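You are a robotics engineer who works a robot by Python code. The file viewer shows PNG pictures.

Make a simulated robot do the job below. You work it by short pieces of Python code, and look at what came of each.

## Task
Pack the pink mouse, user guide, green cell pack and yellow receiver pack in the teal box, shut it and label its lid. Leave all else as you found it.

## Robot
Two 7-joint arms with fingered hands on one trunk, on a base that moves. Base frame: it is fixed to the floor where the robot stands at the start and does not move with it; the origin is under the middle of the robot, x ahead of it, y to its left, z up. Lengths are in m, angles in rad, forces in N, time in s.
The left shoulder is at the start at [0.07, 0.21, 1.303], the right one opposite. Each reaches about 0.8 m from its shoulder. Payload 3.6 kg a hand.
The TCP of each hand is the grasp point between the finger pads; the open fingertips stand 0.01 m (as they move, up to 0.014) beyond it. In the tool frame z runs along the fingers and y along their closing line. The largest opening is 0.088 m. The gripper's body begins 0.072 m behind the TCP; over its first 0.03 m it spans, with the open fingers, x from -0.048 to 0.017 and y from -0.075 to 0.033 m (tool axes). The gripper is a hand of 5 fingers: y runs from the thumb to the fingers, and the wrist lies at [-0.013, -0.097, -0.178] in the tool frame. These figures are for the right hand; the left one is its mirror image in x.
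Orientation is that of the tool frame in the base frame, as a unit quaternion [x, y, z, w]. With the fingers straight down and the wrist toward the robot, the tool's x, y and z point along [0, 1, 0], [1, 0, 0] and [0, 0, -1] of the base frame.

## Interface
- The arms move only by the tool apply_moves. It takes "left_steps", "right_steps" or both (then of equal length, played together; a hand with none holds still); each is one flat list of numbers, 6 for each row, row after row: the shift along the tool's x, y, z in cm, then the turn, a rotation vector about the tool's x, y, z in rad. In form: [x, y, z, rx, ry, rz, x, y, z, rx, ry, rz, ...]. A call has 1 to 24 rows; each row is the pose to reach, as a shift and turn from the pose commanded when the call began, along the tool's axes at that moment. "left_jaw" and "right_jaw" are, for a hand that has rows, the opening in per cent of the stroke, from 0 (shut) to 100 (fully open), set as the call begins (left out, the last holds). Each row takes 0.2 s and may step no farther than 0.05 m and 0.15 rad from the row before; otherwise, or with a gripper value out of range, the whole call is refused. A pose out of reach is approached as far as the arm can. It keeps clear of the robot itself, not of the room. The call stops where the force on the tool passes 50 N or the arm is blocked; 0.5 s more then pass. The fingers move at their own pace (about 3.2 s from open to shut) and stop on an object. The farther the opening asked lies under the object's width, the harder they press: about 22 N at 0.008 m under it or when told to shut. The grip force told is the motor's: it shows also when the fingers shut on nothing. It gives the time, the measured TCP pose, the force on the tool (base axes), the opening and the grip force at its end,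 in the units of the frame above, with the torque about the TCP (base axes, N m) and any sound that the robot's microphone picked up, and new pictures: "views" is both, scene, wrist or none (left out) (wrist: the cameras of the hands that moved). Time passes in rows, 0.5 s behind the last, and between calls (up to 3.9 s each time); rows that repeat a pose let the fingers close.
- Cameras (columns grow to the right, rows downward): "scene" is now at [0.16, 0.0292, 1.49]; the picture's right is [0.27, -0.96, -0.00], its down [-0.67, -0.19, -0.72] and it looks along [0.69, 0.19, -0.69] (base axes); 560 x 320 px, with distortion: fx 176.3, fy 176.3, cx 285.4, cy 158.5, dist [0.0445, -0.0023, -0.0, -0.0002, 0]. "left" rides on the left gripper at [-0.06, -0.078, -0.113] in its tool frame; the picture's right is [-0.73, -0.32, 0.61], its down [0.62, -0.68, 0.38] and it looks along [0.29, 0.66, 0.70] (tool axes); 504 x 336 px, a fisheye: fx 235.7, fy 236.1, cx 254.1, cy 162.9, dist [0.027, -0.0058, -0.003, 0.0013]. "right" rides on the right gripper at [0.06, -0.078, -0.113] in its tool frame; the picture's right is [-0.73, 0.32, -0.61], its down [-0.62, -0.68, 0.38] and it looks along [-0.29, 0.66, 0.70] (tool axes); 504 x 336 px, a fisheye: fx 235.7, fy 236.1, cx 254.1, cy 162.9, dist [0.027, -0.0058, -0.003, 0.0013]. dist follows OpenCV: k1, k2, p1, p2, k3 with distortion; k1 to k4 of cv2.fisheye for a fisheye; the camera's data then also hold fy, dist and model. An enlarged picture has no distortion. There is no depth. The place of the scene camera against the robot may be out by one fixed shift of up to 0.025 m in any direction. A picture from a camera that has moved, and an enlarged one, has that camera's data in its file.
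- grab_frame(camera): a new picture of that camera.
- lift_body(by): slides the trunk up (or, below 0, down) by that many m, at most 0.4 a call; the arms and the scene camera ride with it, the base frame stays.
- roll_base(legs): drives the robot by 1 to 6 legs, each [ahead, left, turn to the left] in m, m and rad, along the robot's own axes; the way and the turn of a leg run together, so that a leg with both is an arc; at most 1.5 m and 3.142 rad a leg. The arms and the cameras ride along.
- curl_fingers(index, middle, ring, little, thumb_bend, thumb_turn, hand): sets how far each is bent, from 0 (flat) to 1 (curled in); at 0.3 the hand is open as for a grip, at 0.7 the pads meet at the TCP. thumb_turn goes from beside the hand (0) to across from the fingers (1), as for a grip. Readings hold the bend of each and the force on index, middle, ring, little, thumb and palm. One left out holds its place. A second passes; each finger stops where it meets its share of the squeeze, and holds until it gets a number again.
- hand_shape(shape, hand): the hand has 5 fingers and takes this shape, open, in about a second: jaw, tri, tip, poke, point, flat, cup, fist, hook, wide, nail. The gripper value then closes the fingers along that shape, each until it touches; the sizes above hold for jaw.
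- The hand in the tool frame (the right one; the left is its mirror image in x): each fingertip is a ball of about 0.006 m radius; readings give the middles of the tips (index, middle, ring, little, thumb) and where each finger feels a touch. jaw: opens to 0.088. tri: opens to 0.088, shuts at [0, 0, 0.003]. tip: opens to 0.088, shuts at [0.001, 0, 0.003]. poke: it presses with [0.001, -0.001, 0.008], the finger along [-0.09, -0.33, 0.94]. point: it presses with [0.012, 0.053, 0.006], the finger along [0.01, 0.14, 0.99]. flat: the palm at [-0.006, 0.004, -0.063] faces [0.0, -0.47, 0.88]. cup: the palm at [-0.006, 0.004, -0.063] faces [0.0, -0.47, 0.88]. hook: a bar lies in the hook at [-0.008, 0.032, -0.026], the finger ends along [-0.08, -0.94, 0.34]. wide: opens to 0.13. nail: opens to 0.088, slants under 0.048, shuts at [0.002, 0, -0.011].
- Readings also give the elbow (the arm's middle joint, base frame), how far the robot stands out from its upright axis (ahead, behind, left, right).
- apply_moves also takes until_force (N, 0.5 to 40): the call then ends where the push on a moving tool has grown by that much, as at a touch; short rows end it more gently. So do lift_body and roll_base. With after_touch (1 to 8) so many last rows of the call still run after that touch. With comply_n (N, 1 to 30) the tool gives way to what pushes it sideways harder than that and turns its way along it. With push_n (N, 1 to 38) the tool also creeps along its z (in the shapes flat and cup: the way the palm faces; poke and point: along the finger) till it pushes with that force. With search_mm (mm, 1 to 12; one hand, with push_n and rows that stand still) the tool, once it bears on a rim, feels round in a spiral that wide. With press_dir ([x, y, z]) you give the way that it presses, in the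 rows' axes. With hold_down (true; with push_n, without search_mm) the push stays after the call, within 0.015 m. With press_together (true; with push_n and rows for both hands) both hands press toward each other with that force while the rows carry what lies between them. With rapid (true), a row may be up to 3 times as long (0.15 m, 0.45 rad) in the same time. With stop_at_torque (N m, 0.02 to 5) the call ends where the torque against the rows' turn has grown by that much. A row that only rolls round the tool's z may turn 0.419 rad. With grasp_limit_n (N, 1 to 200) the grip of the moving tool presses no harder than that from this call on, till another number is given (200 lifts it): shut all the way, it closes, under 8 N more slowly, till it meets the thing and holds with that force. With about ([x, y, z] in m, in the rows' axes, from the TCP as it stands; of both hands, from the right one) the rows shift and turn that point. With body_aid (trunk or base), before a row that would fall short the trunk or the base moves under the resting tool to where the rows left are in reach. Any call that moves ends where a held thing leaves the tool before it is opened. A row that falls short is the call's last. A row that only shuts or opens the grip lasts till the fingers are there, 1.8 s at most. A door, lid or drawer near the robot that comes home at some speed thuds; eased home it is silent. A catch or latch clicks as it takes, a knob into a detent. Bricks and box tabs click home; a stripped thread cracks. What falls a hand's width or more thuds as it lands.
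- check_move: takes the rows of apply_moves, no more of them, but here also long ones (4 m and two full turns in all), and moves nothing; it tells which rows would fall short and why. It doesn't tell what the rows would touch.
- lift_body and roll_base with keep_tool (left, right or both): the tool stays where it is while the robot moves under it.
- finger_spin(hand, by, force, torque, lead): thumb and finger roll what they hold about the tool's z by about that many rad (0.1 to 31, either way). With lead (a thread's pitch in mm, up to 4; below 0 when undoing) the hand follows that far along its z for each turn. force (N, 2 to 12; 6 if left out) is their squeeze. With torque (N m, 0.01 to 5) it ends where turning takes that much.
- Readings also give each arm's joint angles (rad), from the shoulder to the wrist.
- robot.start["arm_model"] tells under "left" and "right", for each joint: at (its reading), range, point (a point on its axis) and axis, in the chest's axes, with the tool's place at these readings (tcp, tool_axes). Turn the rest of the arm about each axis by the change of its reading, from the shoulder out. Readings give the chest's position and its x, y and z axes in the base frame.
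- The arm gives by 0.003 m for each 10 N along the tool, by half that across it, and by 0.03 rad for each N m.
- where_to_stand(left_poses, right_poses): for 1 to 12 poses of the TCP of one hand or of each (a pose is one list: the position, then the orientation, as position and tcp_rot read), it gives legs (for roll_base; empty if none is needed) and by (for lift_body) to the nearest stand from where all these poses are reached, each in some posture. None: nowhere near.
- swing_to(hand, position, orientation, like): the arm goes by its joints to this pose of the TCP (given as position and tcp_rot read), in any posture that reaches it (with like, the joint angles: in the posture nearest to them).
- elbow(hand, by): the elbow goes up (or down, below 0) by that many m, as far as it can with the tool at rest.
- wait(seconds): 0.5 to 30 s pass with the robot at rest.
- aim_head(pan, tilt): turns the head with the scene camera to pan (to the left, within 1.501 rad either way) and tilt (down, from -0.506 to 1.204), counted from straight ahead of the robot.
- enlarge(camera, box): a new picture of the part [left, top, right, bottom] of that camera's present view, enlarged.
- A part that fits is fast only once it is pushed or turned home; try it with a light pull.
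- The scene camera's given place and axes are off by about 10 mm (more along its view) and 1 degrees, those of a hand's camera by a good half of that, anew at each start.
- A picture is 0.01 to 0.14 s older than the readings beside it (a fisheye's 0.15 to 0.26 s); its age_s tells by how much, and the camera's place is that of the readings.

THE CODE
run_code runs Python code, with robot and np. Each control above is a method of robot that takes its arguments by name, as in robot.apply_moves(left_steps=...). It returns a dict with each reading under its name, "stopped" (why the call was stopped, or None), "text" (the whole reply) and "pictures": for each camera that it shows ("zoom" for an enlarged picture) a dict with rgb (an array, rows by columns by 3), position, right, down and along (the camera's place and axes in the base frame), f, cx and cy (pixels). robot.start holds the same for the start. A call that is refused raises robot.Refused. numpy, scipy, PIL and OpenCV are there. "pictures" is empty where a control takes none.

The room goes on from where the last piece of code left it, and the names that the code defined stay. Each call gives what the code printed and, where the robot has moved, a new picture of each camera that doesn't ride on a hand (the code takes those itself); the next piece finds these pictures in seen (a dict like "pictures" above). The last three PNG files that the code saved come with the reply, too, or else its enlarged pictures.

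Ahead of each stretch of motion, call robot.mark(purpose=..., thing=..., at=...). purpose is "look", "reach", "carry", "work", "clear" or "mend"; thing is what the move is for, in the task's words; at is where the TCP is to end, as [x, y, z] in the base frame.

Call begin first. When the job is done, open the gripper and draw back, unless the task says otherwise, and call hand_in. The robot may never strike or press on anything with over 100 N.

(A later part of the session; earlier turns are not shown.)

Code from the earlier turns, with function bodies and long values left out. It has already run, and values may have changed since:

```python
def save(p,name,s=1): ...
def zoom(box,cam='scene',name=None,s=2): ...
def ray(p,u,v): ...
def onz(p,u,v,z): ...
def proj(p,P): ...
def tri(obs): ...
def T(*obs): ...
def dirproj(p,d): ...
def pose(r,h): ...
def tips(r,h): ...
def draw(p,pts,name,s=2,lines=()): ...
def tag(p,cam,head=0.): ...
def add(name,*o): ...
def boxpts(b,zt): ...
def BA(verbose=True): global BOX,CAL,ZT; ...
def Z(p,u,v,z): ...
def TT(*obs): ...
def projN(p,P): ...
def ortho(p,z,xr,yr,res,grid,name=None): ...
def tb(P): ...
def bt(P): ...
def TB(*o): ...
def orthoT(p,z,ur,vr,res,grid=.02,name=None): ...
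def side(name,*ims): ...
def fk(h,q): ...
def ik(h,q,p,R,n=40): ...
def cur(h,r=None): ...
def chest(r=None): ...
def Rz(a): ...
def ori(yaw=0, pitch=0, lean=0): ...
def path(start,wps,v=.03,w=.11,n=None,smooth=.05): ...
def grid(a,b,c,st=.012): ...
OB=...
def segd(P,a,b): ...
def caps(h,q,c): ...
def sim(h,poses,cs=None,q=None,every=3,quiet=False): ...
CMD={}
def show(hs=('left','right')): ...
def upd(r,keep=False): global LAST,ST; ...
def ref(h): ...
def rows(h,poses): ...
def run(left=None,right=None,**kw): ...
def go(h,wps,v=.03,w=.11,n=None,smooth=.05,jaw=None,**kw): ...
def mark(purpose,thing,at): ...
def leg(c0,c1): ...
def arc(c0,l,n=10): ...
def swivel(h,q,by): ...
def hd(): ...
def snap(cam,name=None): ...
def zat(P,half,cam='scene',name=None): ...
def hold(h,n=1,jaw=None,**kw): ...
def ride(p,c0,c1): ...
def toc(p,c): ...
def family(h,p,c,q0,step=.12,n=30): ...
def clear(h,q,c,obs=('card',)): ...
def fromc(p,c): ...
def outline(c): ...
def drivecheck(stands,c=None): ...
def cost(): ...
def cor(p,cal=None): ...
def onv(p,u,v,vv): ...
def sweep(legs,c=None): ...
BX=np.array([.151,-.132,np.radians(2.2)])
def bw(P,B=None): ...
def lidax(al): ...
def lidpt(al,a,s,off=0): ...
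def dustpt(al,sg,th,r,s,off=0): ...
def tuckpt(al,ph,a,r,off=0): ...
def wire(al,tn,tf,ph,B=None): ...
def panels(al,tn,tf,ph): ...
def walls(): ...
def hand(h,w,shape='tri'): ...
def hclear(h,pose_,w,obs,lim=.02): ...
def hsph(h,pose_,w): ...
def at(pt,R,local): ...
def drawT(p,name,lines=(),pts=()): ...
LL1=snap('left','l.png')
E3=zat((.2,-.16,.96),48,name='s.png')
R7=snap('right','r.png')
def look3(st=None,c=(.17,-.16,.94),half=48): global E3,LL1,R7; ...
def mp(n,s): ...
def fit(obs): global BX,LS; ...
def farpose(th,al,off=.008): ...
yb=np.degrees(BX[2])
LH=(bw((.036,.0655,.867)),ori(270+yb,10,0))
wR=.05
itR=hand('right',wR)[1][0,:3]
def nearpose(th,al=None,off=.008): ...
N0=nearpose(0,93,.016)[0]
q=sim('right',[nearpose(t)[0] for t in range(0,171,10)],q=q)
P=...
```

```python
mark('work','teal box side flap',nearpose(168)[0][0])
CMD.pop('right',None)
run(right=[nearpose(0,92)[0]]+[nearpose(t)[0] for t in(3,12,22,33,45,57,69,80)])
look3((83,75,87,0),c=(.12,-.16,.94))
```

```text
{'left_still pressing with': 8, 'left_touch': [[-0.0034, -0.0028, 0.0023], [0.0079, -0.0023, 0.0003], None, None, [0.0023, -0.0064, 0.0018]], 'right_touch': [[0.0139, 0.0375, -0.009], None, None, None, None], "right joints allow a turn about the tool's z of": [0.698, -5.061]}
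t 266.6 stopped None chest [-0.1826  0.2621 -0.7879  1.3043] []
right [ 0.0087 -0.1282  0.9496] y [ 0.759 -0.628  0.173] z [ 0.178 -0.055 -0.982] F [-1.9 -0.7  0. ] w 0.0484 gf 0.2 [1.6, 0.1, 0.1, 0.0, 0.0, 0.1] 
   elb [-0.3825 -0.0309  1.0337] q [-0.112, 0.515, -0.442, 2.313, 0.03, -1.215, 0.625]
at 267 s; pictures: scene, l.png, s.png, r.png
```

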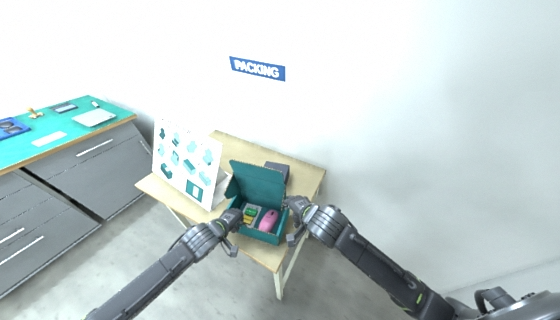

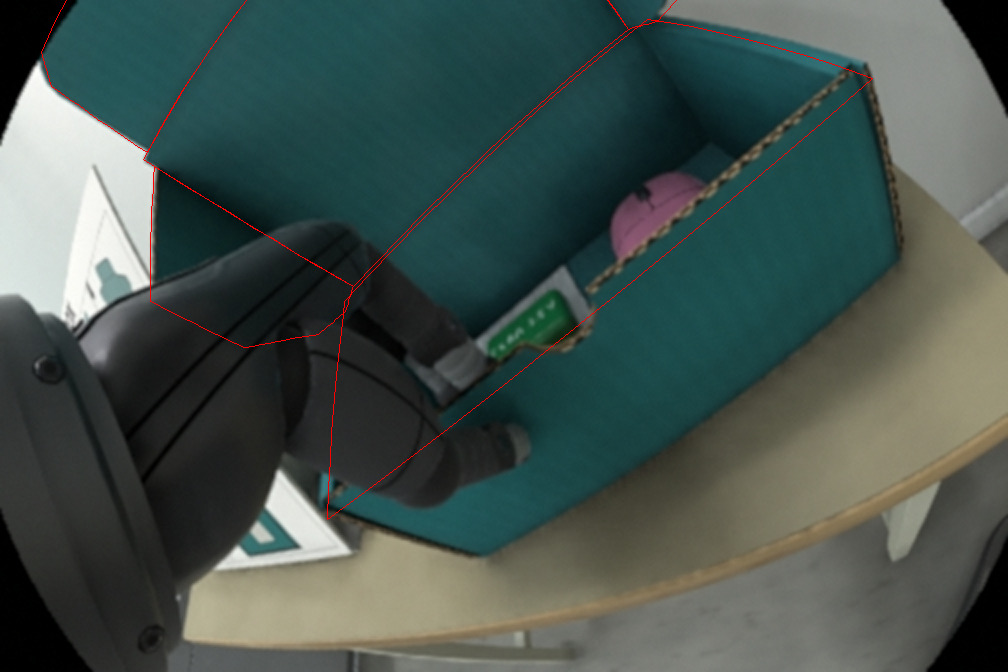

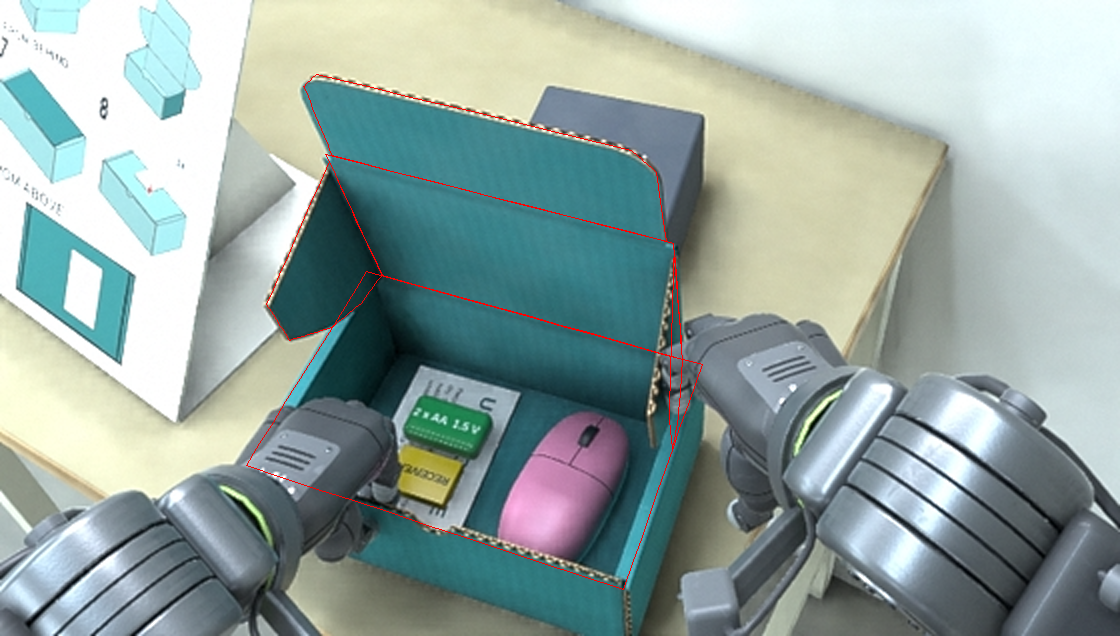

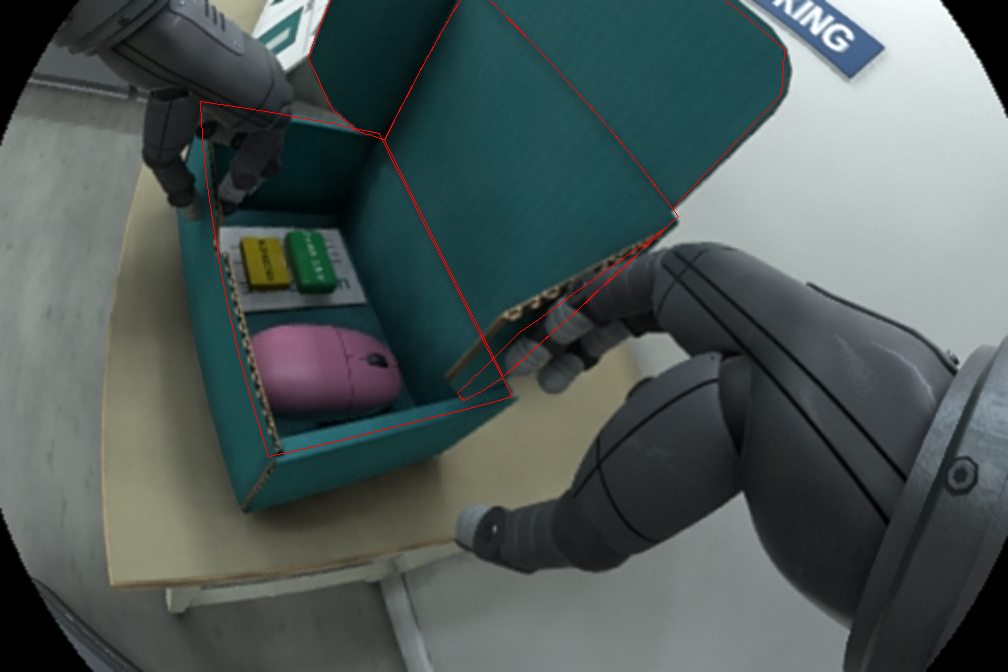

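```python
run(right=[nearpose(t)[0] for t in(88,100,112,124,135,145,154,161,166,166,166)])
Ea=zat((.12,-.16,.94),48);drawT(Ea,'a.png',wire(96,162,87,0))
RW=((-.075,-.135,.945),ori(335,28,0))
mark('clear','teal box side flap',RW[0])
run(right=path(ref('right'),[nearpose(140)[0],nearpose(115)[0],nearpose(85,90,.012)[0],RW],v=.022,smooth=.03))
LL1=snap('left');E3=zat((.12,-.16,.94),48);R7=snap('right')
drawT(E3,'s.png',wire(92,87,87,0));drawT(R7,'r.png',wire(92,87,87,0))
```

```text
{'left_mean force': [-3.8, -0.39, 7.11], 'left_still pressing with': 8, 'left_touch': [[-0.0017, -0.0028, 0.0019], [0.0063, -0.0008, 0.0005], None, None, [0.0022, -0.0056, 0.0018]], 'right_mean force': [-0.62, 0.23, -0.29], 'right_touch': [None, [-0.0093, 0.0372, 0.0062], None, None, None], "right joints allow a turn about the tool's z of": [0.349, -1.92]}
t 269.5 stopped None chest [-0.1822  0.2624 -0.7878  1.3043] []
right [ 0.0946 -0.1618  0.944 ] y [ 0.575 -0.543  0.612] z [ 0.504 -0.354 -0.787] F [-0.8  2.1  0.1] w 0.0503 gf 0.1 [0.1, 1.4, 0.0, 0.0, 0.1, 0.0] 
   elb [-0.3349  0.0379  1.0022] q [-0.15, 0.223, -0.415, 1.981, -0.552, -0.574, 0.784]
{'left_still pressing with': 8, 'left_touch': [[-0.0083, -0.0024, 0.0024], [0.0089, -0.0022, 0.0019], None, None, [0.0011, -0.0052, 0.0017]], "right joints allow a turn about the tool's z of": [1.047, -0.698]}
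t 272.6 stopped None chest [-0.1823  0.2623 -0.7878  1.3043] []
right [-0.0739 -0.1335  0.9446] y [ 0.796 -0.381  0.469] z [ 0.426 -0.197 -0.883] F [-0.8 -0.3 -0.8] w 0.0499 gf 0.0 [0.0, 0.0, 0.0, 0.0, 0.0, 0.0] 
   elb [-0.5121 -0.0044  1.11  ] q [-0.66, 0.777, -0.134, 2.339, -0.094, -0.412, 0.654]
at 273 s; pictures: scene, a.png, s.png, r.png
```

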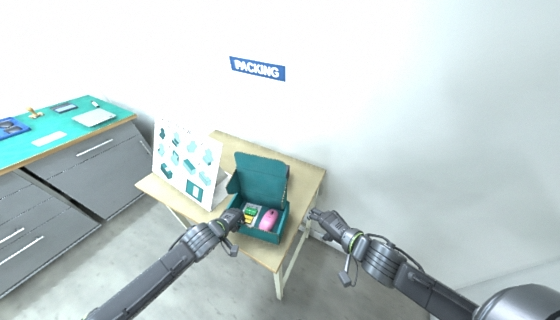

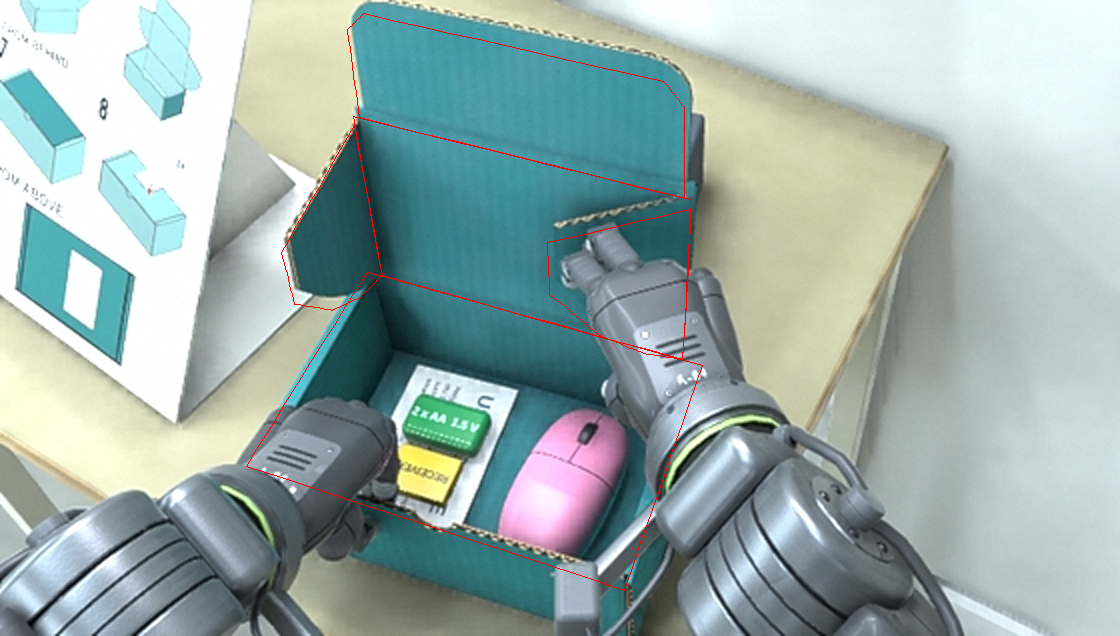

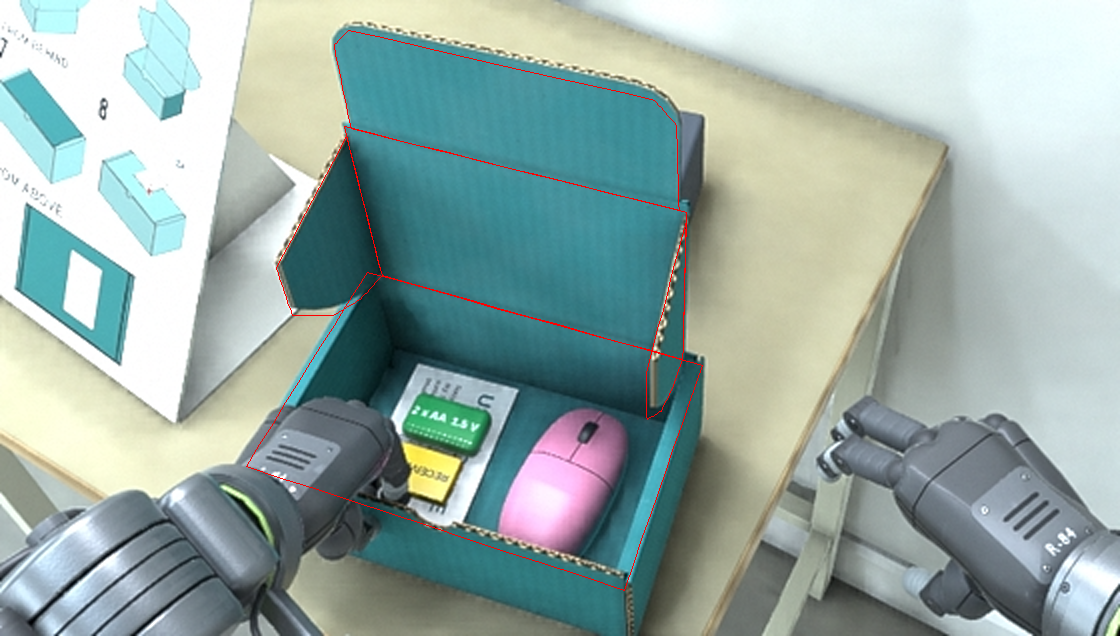

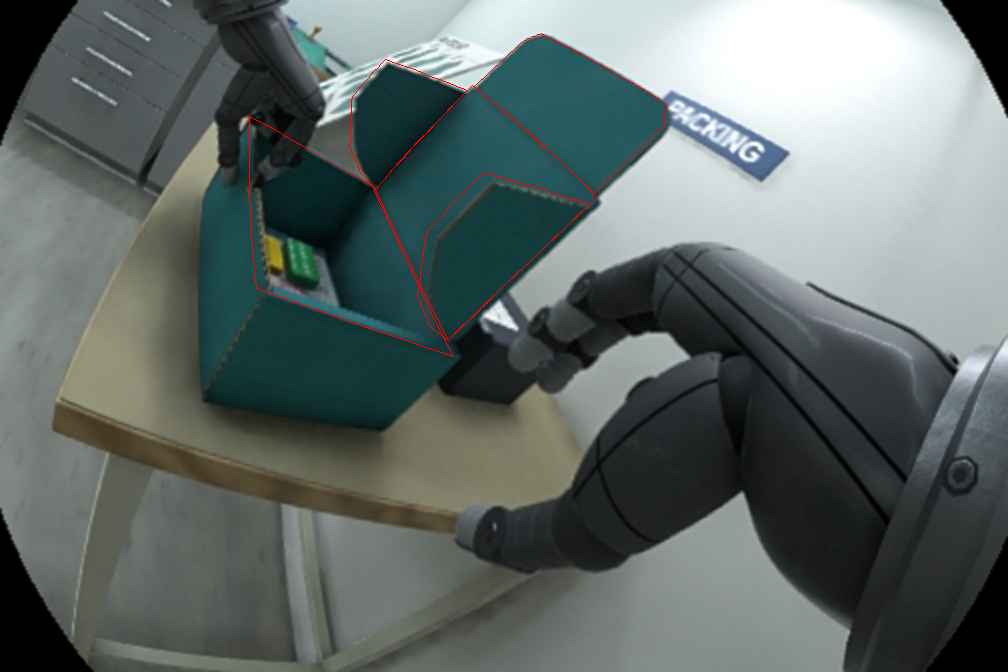

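```python
LS=np.array([93,86,87,0.])
fit([(E3,'nft',631,586),(E3,'nbt',704,358),(E3,'lf',343,125),(E3,'ln',690,203),(E3,'tf',337,28),(E3,'tn',672,99),(E3,'f1',277,263),(E3,'f2',293,307),(E3,'n1',653,363),(R7,'fft',245,122),(R7,'nft',260,291),(R7,'nfb',203,401),(R7,'nbb',384,431),(R7,'n1',497,181),(R7,'n2',438,242),(R7,'f1',388,64)])
yb=np.degrees(BX[2])
def pin(ph,al,pitch,r=.053): return at(bw(tuckpt(al,ph,0,r)),ori(270+yb,pitch),(0,0,.003))
T0=pin(0,LS[0],20)
mark('reach','teal box tuck flap',T0[0])
hold('left',1,jaw=40)
upd(robot.lift_body(by=.06))
P=path(cur('left'),[(bw((.015,.05,1.04)),ori(270+yb,22)),(bw((.005,-.0,1.125)),None),(T0[0]+bw((0,.006,.05))-bw((0,0,0)),T0[1]),T0],smooth=.03)
for p in P[2:]:print(hclear('left',p,.04,{**panels(*LS),'card':OB['card']},.015))
q=sim('left',P)
TP=[pin(*x) for x in((3,91,29),(8,89,38),(15,88,46),(24,88,53),(35,88,60),(47,88,66),(60,88,72),(73,88,78),(85,88,82),(95,88,85),(100,88,86))]
q=sim('left',TP,q=q)
run(left=P,left_jaw=45)
look3(LS,c=(.15,-.16,.98))
```

```text
box [ 0.1493 -0.1207] yaw 11.5 al,tn,tf,ph [92.9 84.9 85.9  0.7] res [1.2 0.3 1.3 0.4 0.4 0.2 0.  1.4 1.4 2.3 1.7 1.  0.4 0.4 1.1 1.5]
{'left_mean force': [-0.18, 0.47, 1.35], 'right_mean force': [0.1, -0.04, 0.08], "left joints allow a turn about the tool's z of": [0.698, -1.222]}
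t 275.1 stopped None chest [-0.1814  0.2618 -0.7878  1.3022] []
left [ 0.1718 -0.0494  0.8603] y [ 0.183 -0.968  0.171] z [ 0.031 -0.168 -0.985] F [ 0.4  0.5 -0.6] w 0.0347 gf 0.0 [0.0, 0.1, 0.1, 0.1, 0.0, 0.0] 
   elb [0.1986 0.3666 1.0566] q [0.422, 0.527, -1.044, 1.758, 0.232, -0.785, 0.55]
{}
{}
{}
{}
{}
{}
{}
{}
{}
{}
{}
{}
{'tuck': [('rpip', 0.01)]}
0 [ 0.172 -0.052  0.933] err0.000 q [ 0.42  0.53 -1.04  1.78  0.23 -0.79  0.56] elb [0.2  0.37 1.12] {}
3 [ 0.16  -0.063  1.003] err0.000 q [ 0.42  0.54 -0.98  1.97  0.16 -0.88  0.61] elb [0.2  0.37 1.12] {}
6 [ 0.154 -0.087  1.071] err0.000 q [ 0.51  0.49 -0.95  2.06  0.19 -1.01  0.61] elb [0.21 0.34 1.13] {}
9 [ 0.156 -0.131  1.124] err0.000 q [ 0.68  0.37 -0.93  1.98  0.29 -1.14  0.58] elb [0.22 0.28 1.15] {}
12 [ 0.163 -0.19   1.104] err0.000 q [ 0.76  0.22 -0.96  1.69  0.31 -1.04  0.53] elb [0.2  0.24 1.16] {}
14 [ 0.164 -0.194  1.07 ] err0.000 q [ 0.72  0.21 -0.98  1.62  0.27 -0.95  0.53] elb [0.2  0.24 1.15] {}
0 [ 0.162 -0.185  1.07 ] err0.000 q [ 0.61  0.26 -0.96  1.7   0.1  -0.8   0.6 ] elb [0.19 0.27 1.13] {}
3 [ 0.156 -0.156  1.064] err0.000 q [ 0.21  0.21 -0.72  1.72 -0.47 -0.23  0.76] elb [0.11 0.33 1.07] {}
6 [ 0.152 -0.133  1.04 ] err0.000 q [-0.04 -0.1  -0.31  1.48 -0.65  0.5   0.57] elb [-0.    0.32  1.06] {}
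9 [ 0.151 -0.127  1.008] err0.000 q [ 0.06 -0.2  -0.16  1.07 -0.54  1.01  0.36] elb [0.   0.28 1.07] {}
10 [ 0.151 -0.127  1.004] err0.000 q [ 0.08 -0.21 -0.15  1.01 -0.52  1.06  0.34] elb [0.01 0.28 1.07] {}
{"left joints allow a turn about the tool's z of": [2.094, -0.873]}
t 280.6 stopped None chest [-0.1812  0.2612 -0.7878  1.3628] []
left [ 0.1633 -0.1943  1.0689] y [ 0.183 -0.92   0.347] z [ 0.071 -0.339 -0.938] F [ 0.4 -0.4  0.3] w 0.0392 gf 0.0 [0.0, 0.0, 0.0, 0.1, 0.0, 0.1] 
   elb [0.1966 0.2457 1.1435] q [0.705, 0.218, -0.97, 1.642, 0.26, -0.955, 0.522]
Traceback (most recent call last):
  File "code89", line 15, in <module>
    look3(LS,c=(.15,-.16,.98))
    ~~~~~^^^^^^^^^^^^^^^^^^^^^
  File "code74", line 6, in look3
    for p,n in((LL1,'l.png'),(E3,'s.png'),(R7,'r.png')):drawT(p,n,wire(*st) if st else ())
                                                                               ^^
ValueError: The truth value of an array with more than one element is ambiguous. Use a.any() or a.all()
at 281 s; pictures: scene, 356_zoom.png
```

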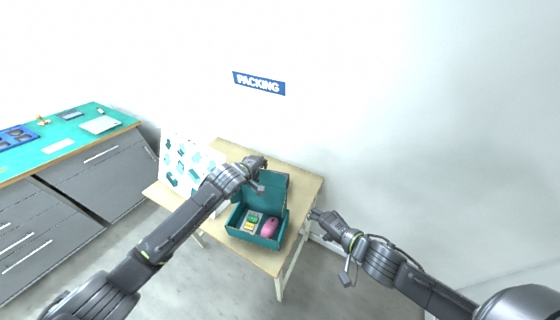

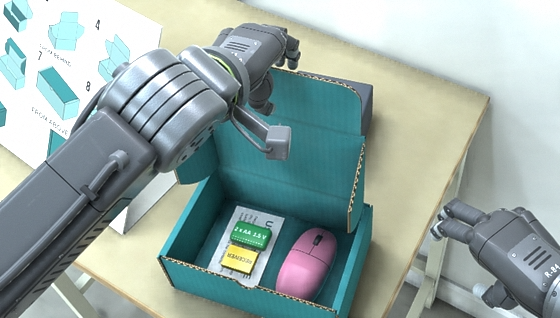

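```python
def look3(st=None,c=(.15,-.14,.95),half=42):
    global LL1,E3,R7
    LL1=snap('left');E3=zat(c,half);R7=snap('right')
    for p,n in((LL1,'l.png'),(E3,'s.png'),(R7,'r.png')):drawT(p,n,wire(*st) if st is not None else ())
hold('left',1,jaw=0,grasp_limit_n=18)
mark('work','teal box tuck flap',TP[-1][0])
run(left=TP[:5])
look3((88,85,86,35))
```

```text
{'left_mean force': [-0.18, 0.09, 0.39], 'left_touch': [[-0.0068, 0.0029, -0.0145], [0.0073, -0.0023, 0.0012], None, None, [-0.0002, -0.0049, 0.0037]], 'right_mean force': [0.02, -0.13, 0.06], "left joints allow a turn about the tool's z of": [2.094, -0.873]}
t 282.6 stopped None chest [-0.1817  0.2613 -0.7879  1.3628] []
left [ 0.1633 -0.1941  1.0691] y [ 0.185 -0.922  0.341] z [ 0.07  -0.334 -0.94 ] F [-1.  1.  1.] w 0.0002 gf 18.0 [10.3, 2.2, 0.0, 0.1, 13.4, 0.0] 
   elb [0.1942 0.2441 1.1426] q [0.707, 0.216, -0.97, 1.641, 0.264, -0.96, 0.52]
Traceback (most recent call last):
  File "code90", line 7, in <module>
    run(left=TP[:5])
    ~~~^^^^^^^^^^^^^
  File "code11", line 89, in run
    r=robot.apply_moves(**{h+'_steps':rows(h,x[i:i+m]) for h,x in d.items()},**kw)
Refused: row 1 steps farther than a row can; nothing moved
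at 283 s; pictures: scene
```

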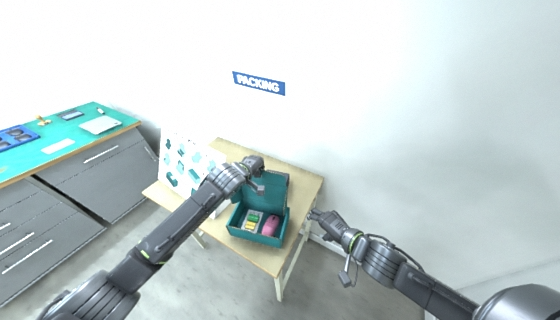

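```python
TP=[pin(*x) for x in((2,92,25),(6,90,32),(12,89,39),(19,88,46),(27,88,53),(35,88,59),(46,88,66),(58,88,73),(71,88,79),(83,88,84),(94,88,87),(100,88,88))]
run(left=TP[:6])
look3((88,85,86,35))
```

```text
{'left_touch': [[-0.0092, 0.005, -0.016], [0.0088, -0.0004, 0.0011], None, None, [0.0001, -0.0043, 0.0044]], "left joints allow a turn about the tool's z of": [2.618, -0.349]}
t 284.5 stopped None chest [-0.1822  0.2603 -0.7878  1.3632] []
left [ 0.1536 -0.1455  1.0575] y [ 0.102 -0.513  0.852] z [ 0.168 -0.835 -0.524] F [-0.1  0.6 -0.2] w 0.0002 gf 17.7 [14.0, 6.9, 0.1, 0.0, 20.9, 0.0] 
   elb [0.0754 0.342  1.0627] q [0.089, 0.138, -0.595, 1.702, -0.522, -0.038, 0.684]
at 285 s; pictures: scene, l.png, s.png, r.png
```

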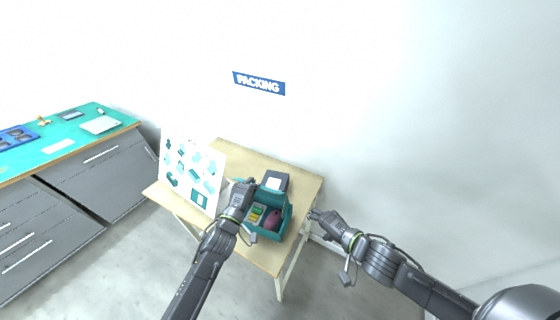

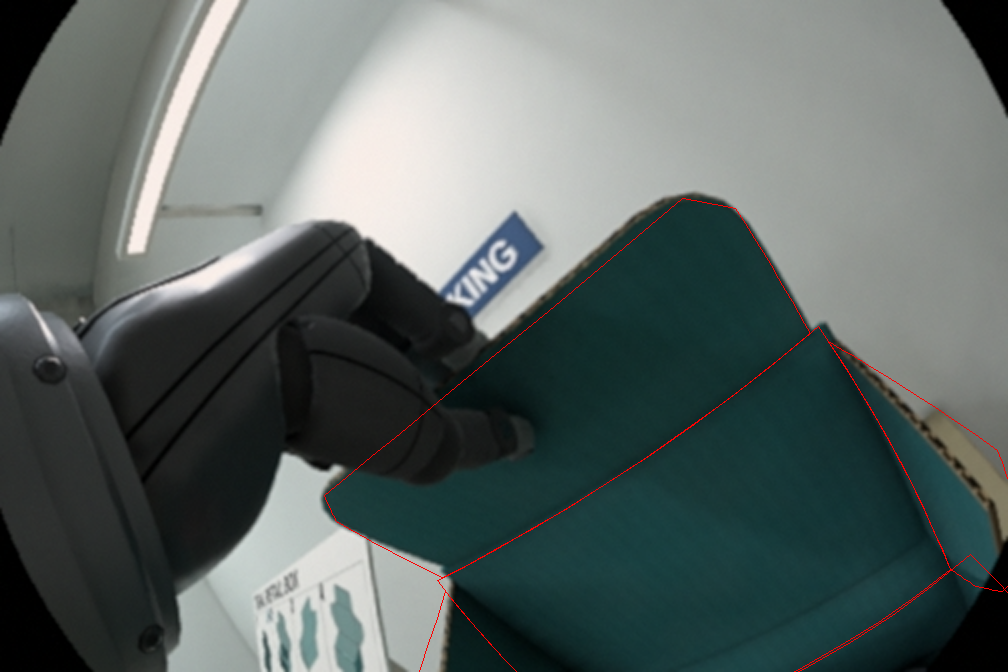

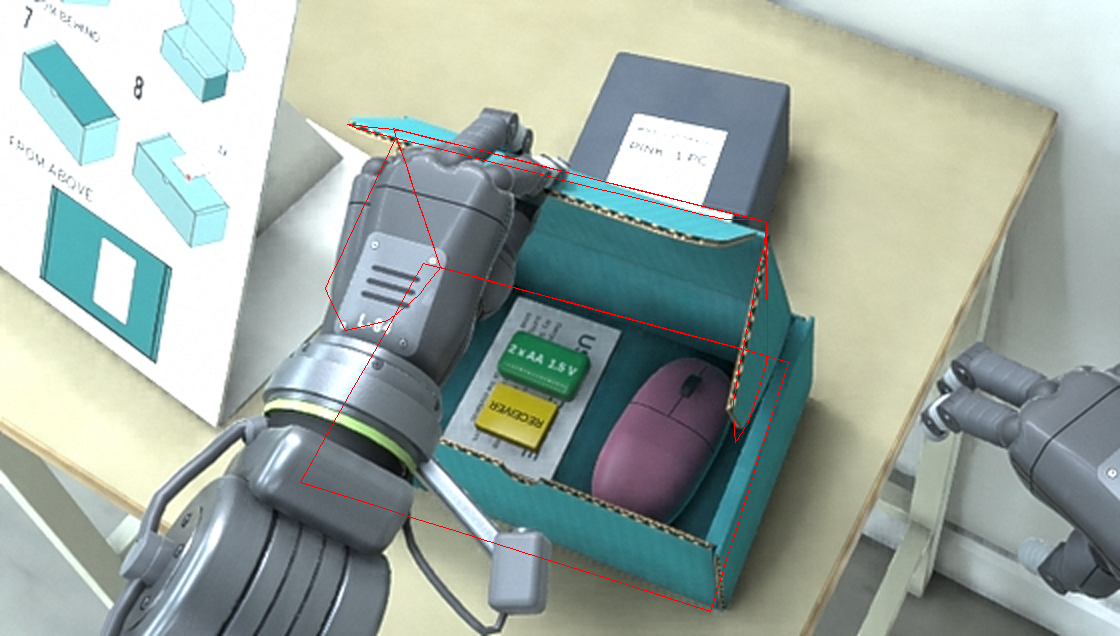

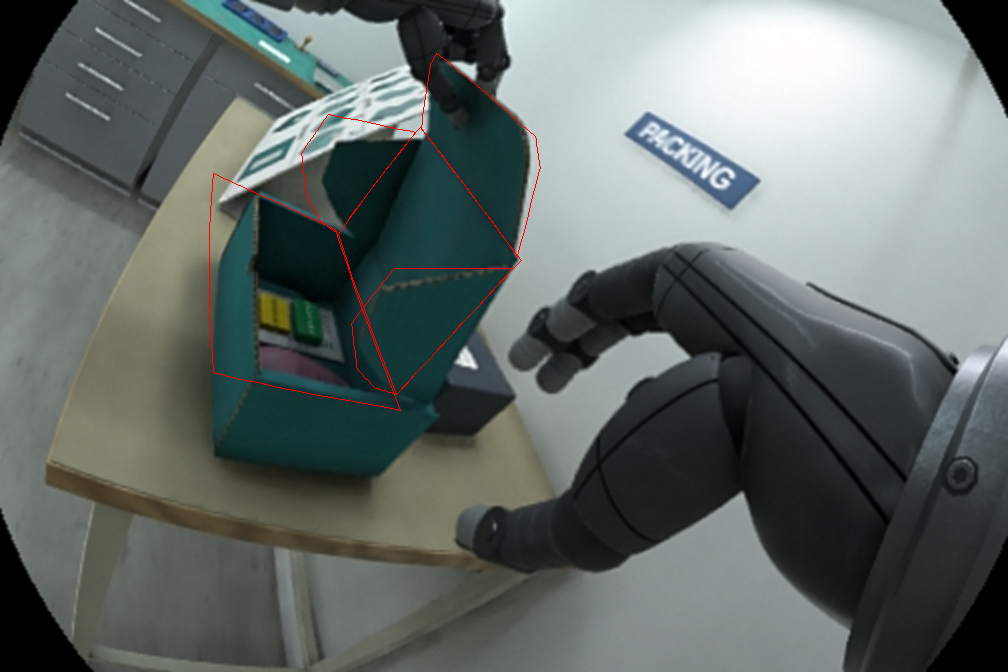

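```python
for n,a,b in(('nft',(720,550),(258,377)),('nbt',(812,316),(440,412)),('nfb',(720,612),(215,456)),('nbb',(812,390),(376,478)),('ln',(768,230),(518,262)),('n1',(729,411),(382,288))):
    X,e=TB((E3,*a),(R7,*b));print(n,X,e,'model',bw(mp(n,(88,85,86,35))))
print(tb(Z(R7,215,456,.8)),tb(Z(R7,376,478,.8)))
```

```text
nft [ 0.0392 -0.1031  0.8828] [0.0002 0.0002] model [ 0.0295 -0.0762  0.883 ]
nbt [ 0.0543 -0.2333  0.8954] [0.0008 0.0008] model [ 0.0564 -0.2085  0.883 ]
nfb [ 0.043  -0.1074  0.7937] [0.0014 0.0014] model [ 0.0295 -0.0762  0.8   ]
nbb [ 0.0547 -0.2389  0.8054] [0.0005 0.0005] model [ 0.0564 -0.2085  0.8   ]
ln [ 0.0636 -0.1978  1.0135] [0.0001 0.0001] model [ 0.0666 -0.2006  1.0146]
n1 [ 0.0487 -0.133   0.9634] [0.0008 0.0008] model [ 0.0455 -0.1299  0.9783]
[ 0.0389 -0.1071  0.8   ] [ 0.0589 -0.2438  0.8   ]
at 285 s; pictures: none, as the robot has not moved
```

```python
BX=np.array([.1555,-.1585,np.radians(8.5)]);yb=9.5
p,R=cur('left');pc=(p+R@[0,0,.003]-[BX[0],BX[1],0])@Rz(BX[2]);print('pin in box frame',pc,tuckpt(74,20,0,.053))
def pin(ph,al,pitch,r=.053): return at(bw(tuckpt(al,ph,pc[0],r)),ori(270+yb,pitch),(0,0,.003))
TP=[pin(*x) for x in((22,74,58),(29,75,58),(37,76,59),(46,77,62),(56,78,67))]
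print([x[0] for x in TP],p)
run(left=TP)
look3((78,85,86,56))
```

```text
pin in box frame [0.0002 0.0106 1.0559] [0.     0.0005 1.0526]
[array([ 0.155, -0.154,  1.053]), array([ 0.1547, -0.1521,  1.05  ]), array([ 0.1543, -0.1499,  1.0458]), array([ 0.154 , -0.1478,  1.0401]), array([ 0.1538, -0.1462,  1.0329])] [ 0.1536 -0.1455  1.0575]
{'left_touch': [[-0.0081, 0.0016, 0.0042], [0.0081, 0.0009, 0.0025], None, None, [0.001, -0.0021, 0.003]], "left joints allow a turn about the tool's z of": [4.363, -0.175]}
t 286.1 stopped None chest [-0.1825  0.2623 -0.7878  1.3638] []
left [ 0.1517 -0.1439  1.0342] y [ 0.063 -0.385  0.921] z [ 0.146 -0.909 -0.39 ] F [-2.   2.1  5.8] w 0.0002 gf 18.6 [14.0, 8.3, 0.0, 0.0, 18.0, 0.0] 
   elb [0.0268 0.3255 1.0607] q [0.021, -0.01, -0.415, 1.503, -0.611, 0.356, 0.634]
at 286 s; pictures: scene, l.png, s.png, r.png
```

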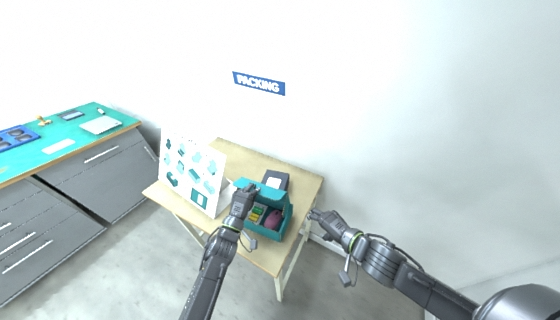

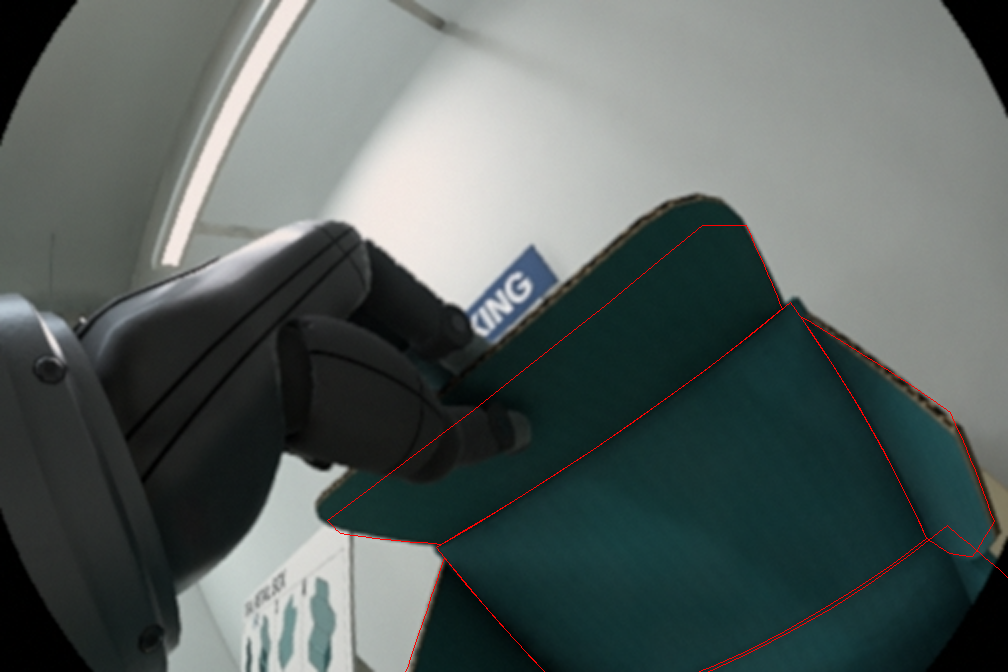

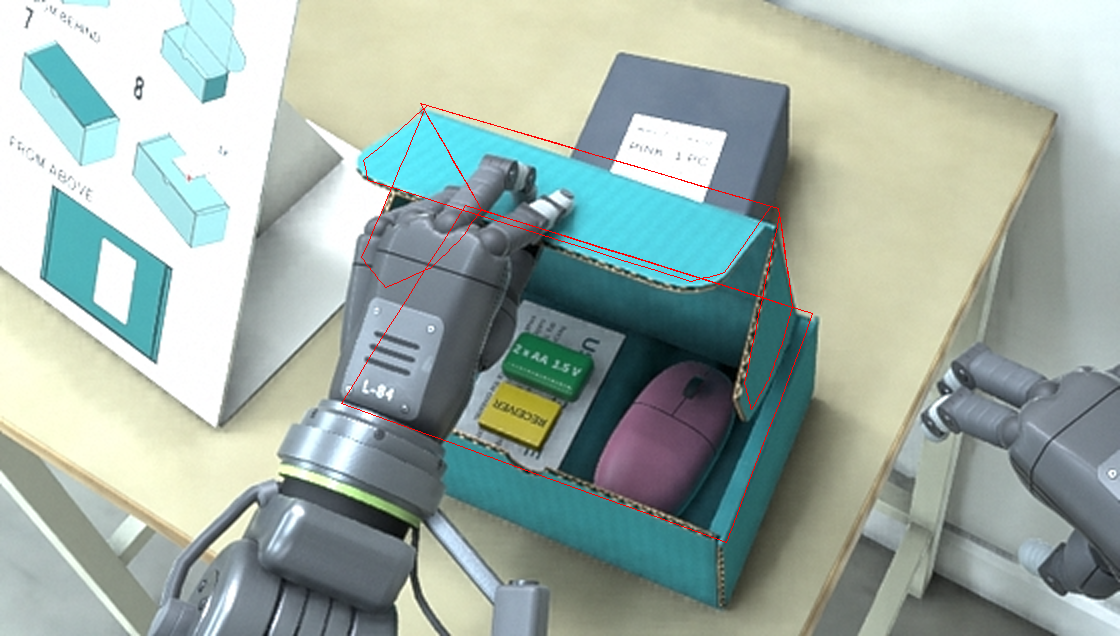

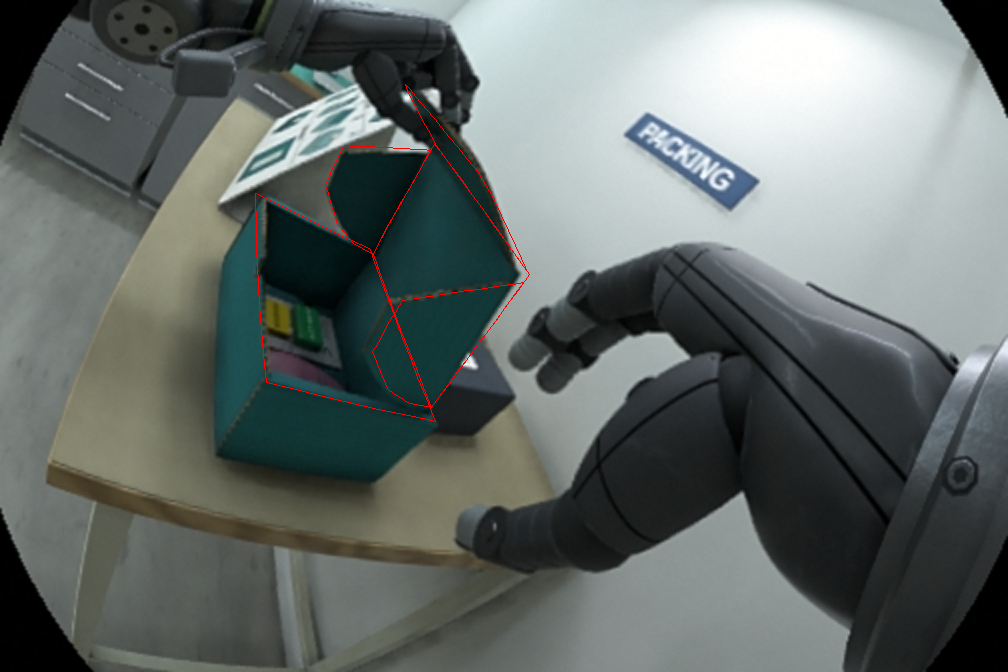

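```python
LS=np.array([77,85,86,50.])
fit([(E3,'nft',722,541),(E3,'nbt',819,317),(E3,'nfb',722,609),(E3,'ln',775,225),(E3,'lf',424,108),(E3,'tf',358,168),(E3,'tn',713,288),(E3,'n1',735,399),(R7,'fft',262,197),(R7,'nft',266,382),(R7,'nfb',215,457),(R7,'nbb',374,483),(R7,'n1',392,301),(R7,'ln',522,277),(LL1,'lf',435,549),(LL1,'ln',797,297),(LL1,'tn',718,199),(LL1,'tf',318,514)])
p,R=cur('left');pc=(p+R@[0,0,.003]-[BX[0],BX[1],0])@Rz(BX[2]);rr=np.linalg.norm((pc-tuckpt(LS[0],0,0,0))[1:]);print(pc,rr,tuckpt(LS[0],LS[3],0,rr))
TP=[pin(ph,al,pt,rr) for ph,al,pt in((57,LS[0]+1,70),(67,78,75),(77,79,80),(87,80,84),(96,81,87),(103,82,88))]
run(left=TP)
look3((82,85,86,103))
```

```text
box [ 0.1548 -0.1613] yaw 6.7 al,tn,tf,ph [74.7 86.8 86.  47.7] res [0.8 0.6 1.5 0.7 0.3 0.4 1.3 0.7 0.7 0.7 0.3 0.4 1.4 1.1 1.1 1.2 0.2 1.1]
[-0.001   0.0149  1.033 ] 0.05230464050703323 [0.     0.0144 1.0339]
{'left_touch': [[-0.0076, 0.0021, 0.0045], [0.014, 0.0022, 0.0075], None, None, [0.0014, -0.0024, 0.0006]], "left joints allow a turn about the tool's z of": [4.014, -1.047]}
t 288.8 stopped None chest [-0.1818  0.2635 -0.7877  1.3632] []
left [ 0.1528 -0.1558  0.9991] y [ 0.001 -0.012  1.   ] z [ 0.163 -0.987 -0.012] F [ 2.4  2.  12. ] w 0.0002 gf 17.9 [22.7, 12.4, 0.0, 0.1, 23.2, 0.0] 
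   elb [0.093  0.2485 1.0881] q [0.396, -0.01, -0.881, 0.691, 0.375, 1.215, -0.019]
at 289 s; pictures: scene, l.png, s.png, r.png
```

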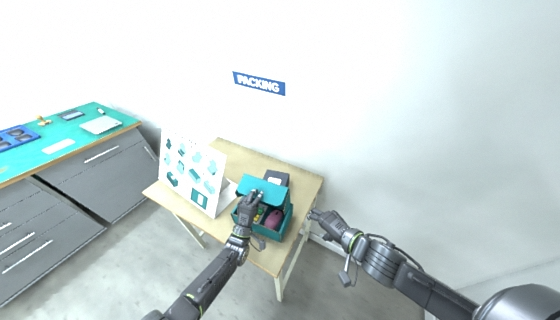

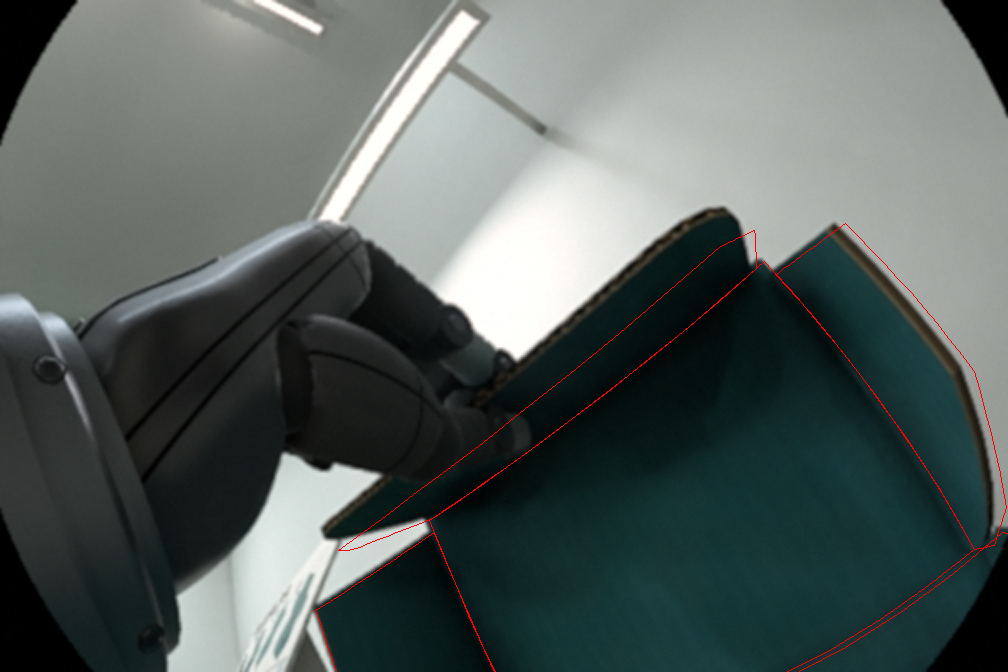

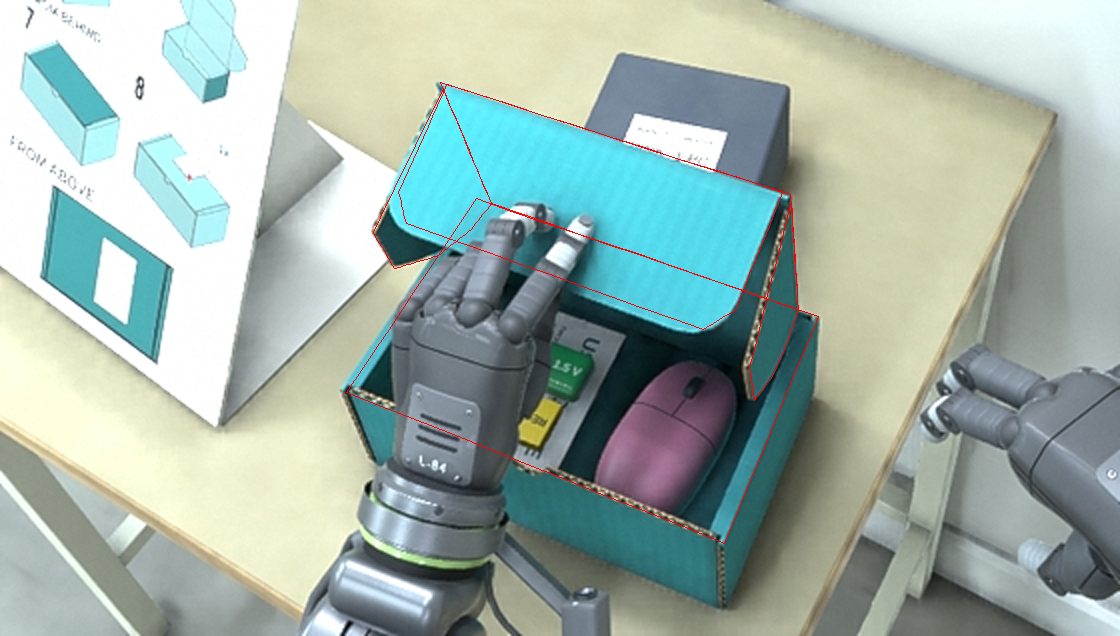

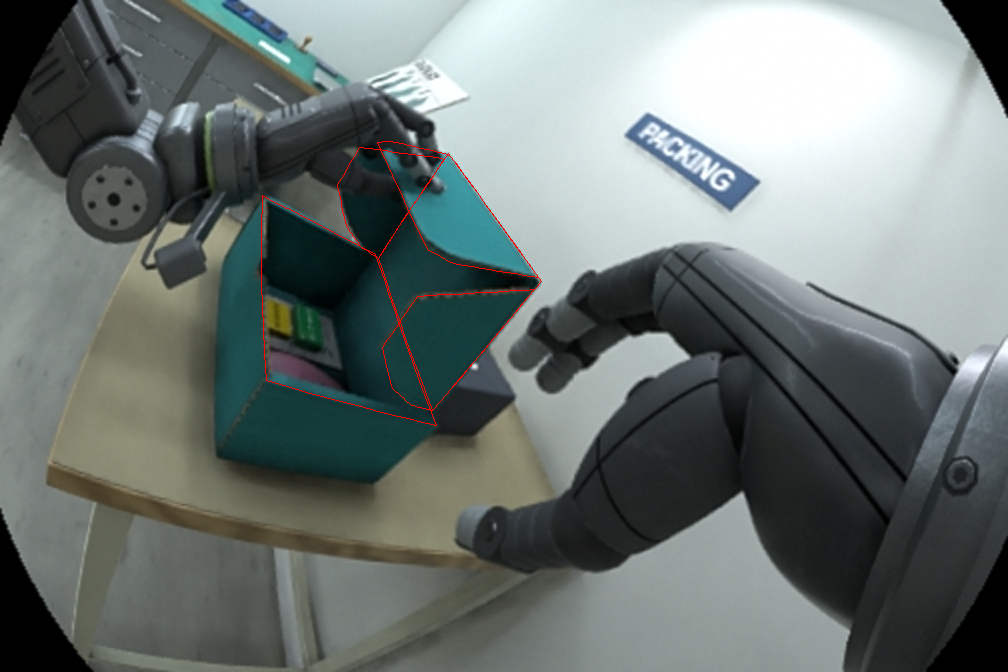

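```python
mark('clear','teal box tuck flap',bw((0,.04,1.07)))
p,R=ref('left')
run(left=[(p-[0,0,.006],R)]*3,left_jaw=17)
look3((82,85,86,97))
```

```text
{'left_mean force': [-0.59, 0.77, 3.21], 'left_touch': [[-0.0074, 0.016, 0.0036], None, None, None, None], 'right_mean force': [0.18, -0.12, 0.17], "left joints allow a turn about the tool's z of": [4.014, -1.047]}
t 290.1 stopped None chest [-0.1816  0.2604 -0.7878  1.3625] []
left [ 0.1547 -0.1586  0.9888] y [ 0.004 -0.033  0.999] z [ 0.166 -0.986 -0.034] F [-0.9  0.3  1.6] w 0.0234 gf 0.0 [2.4, 0.0, 0.0, 0.0, 0.1, 0.0] 
   elb [0.091  0.2406 1.0896] q [0.41, -0.03, -0.885, 0.627, 0.374, 1.236, -0.01]
at 290 s; pictures: scene, l.png, s.png, r.png
```

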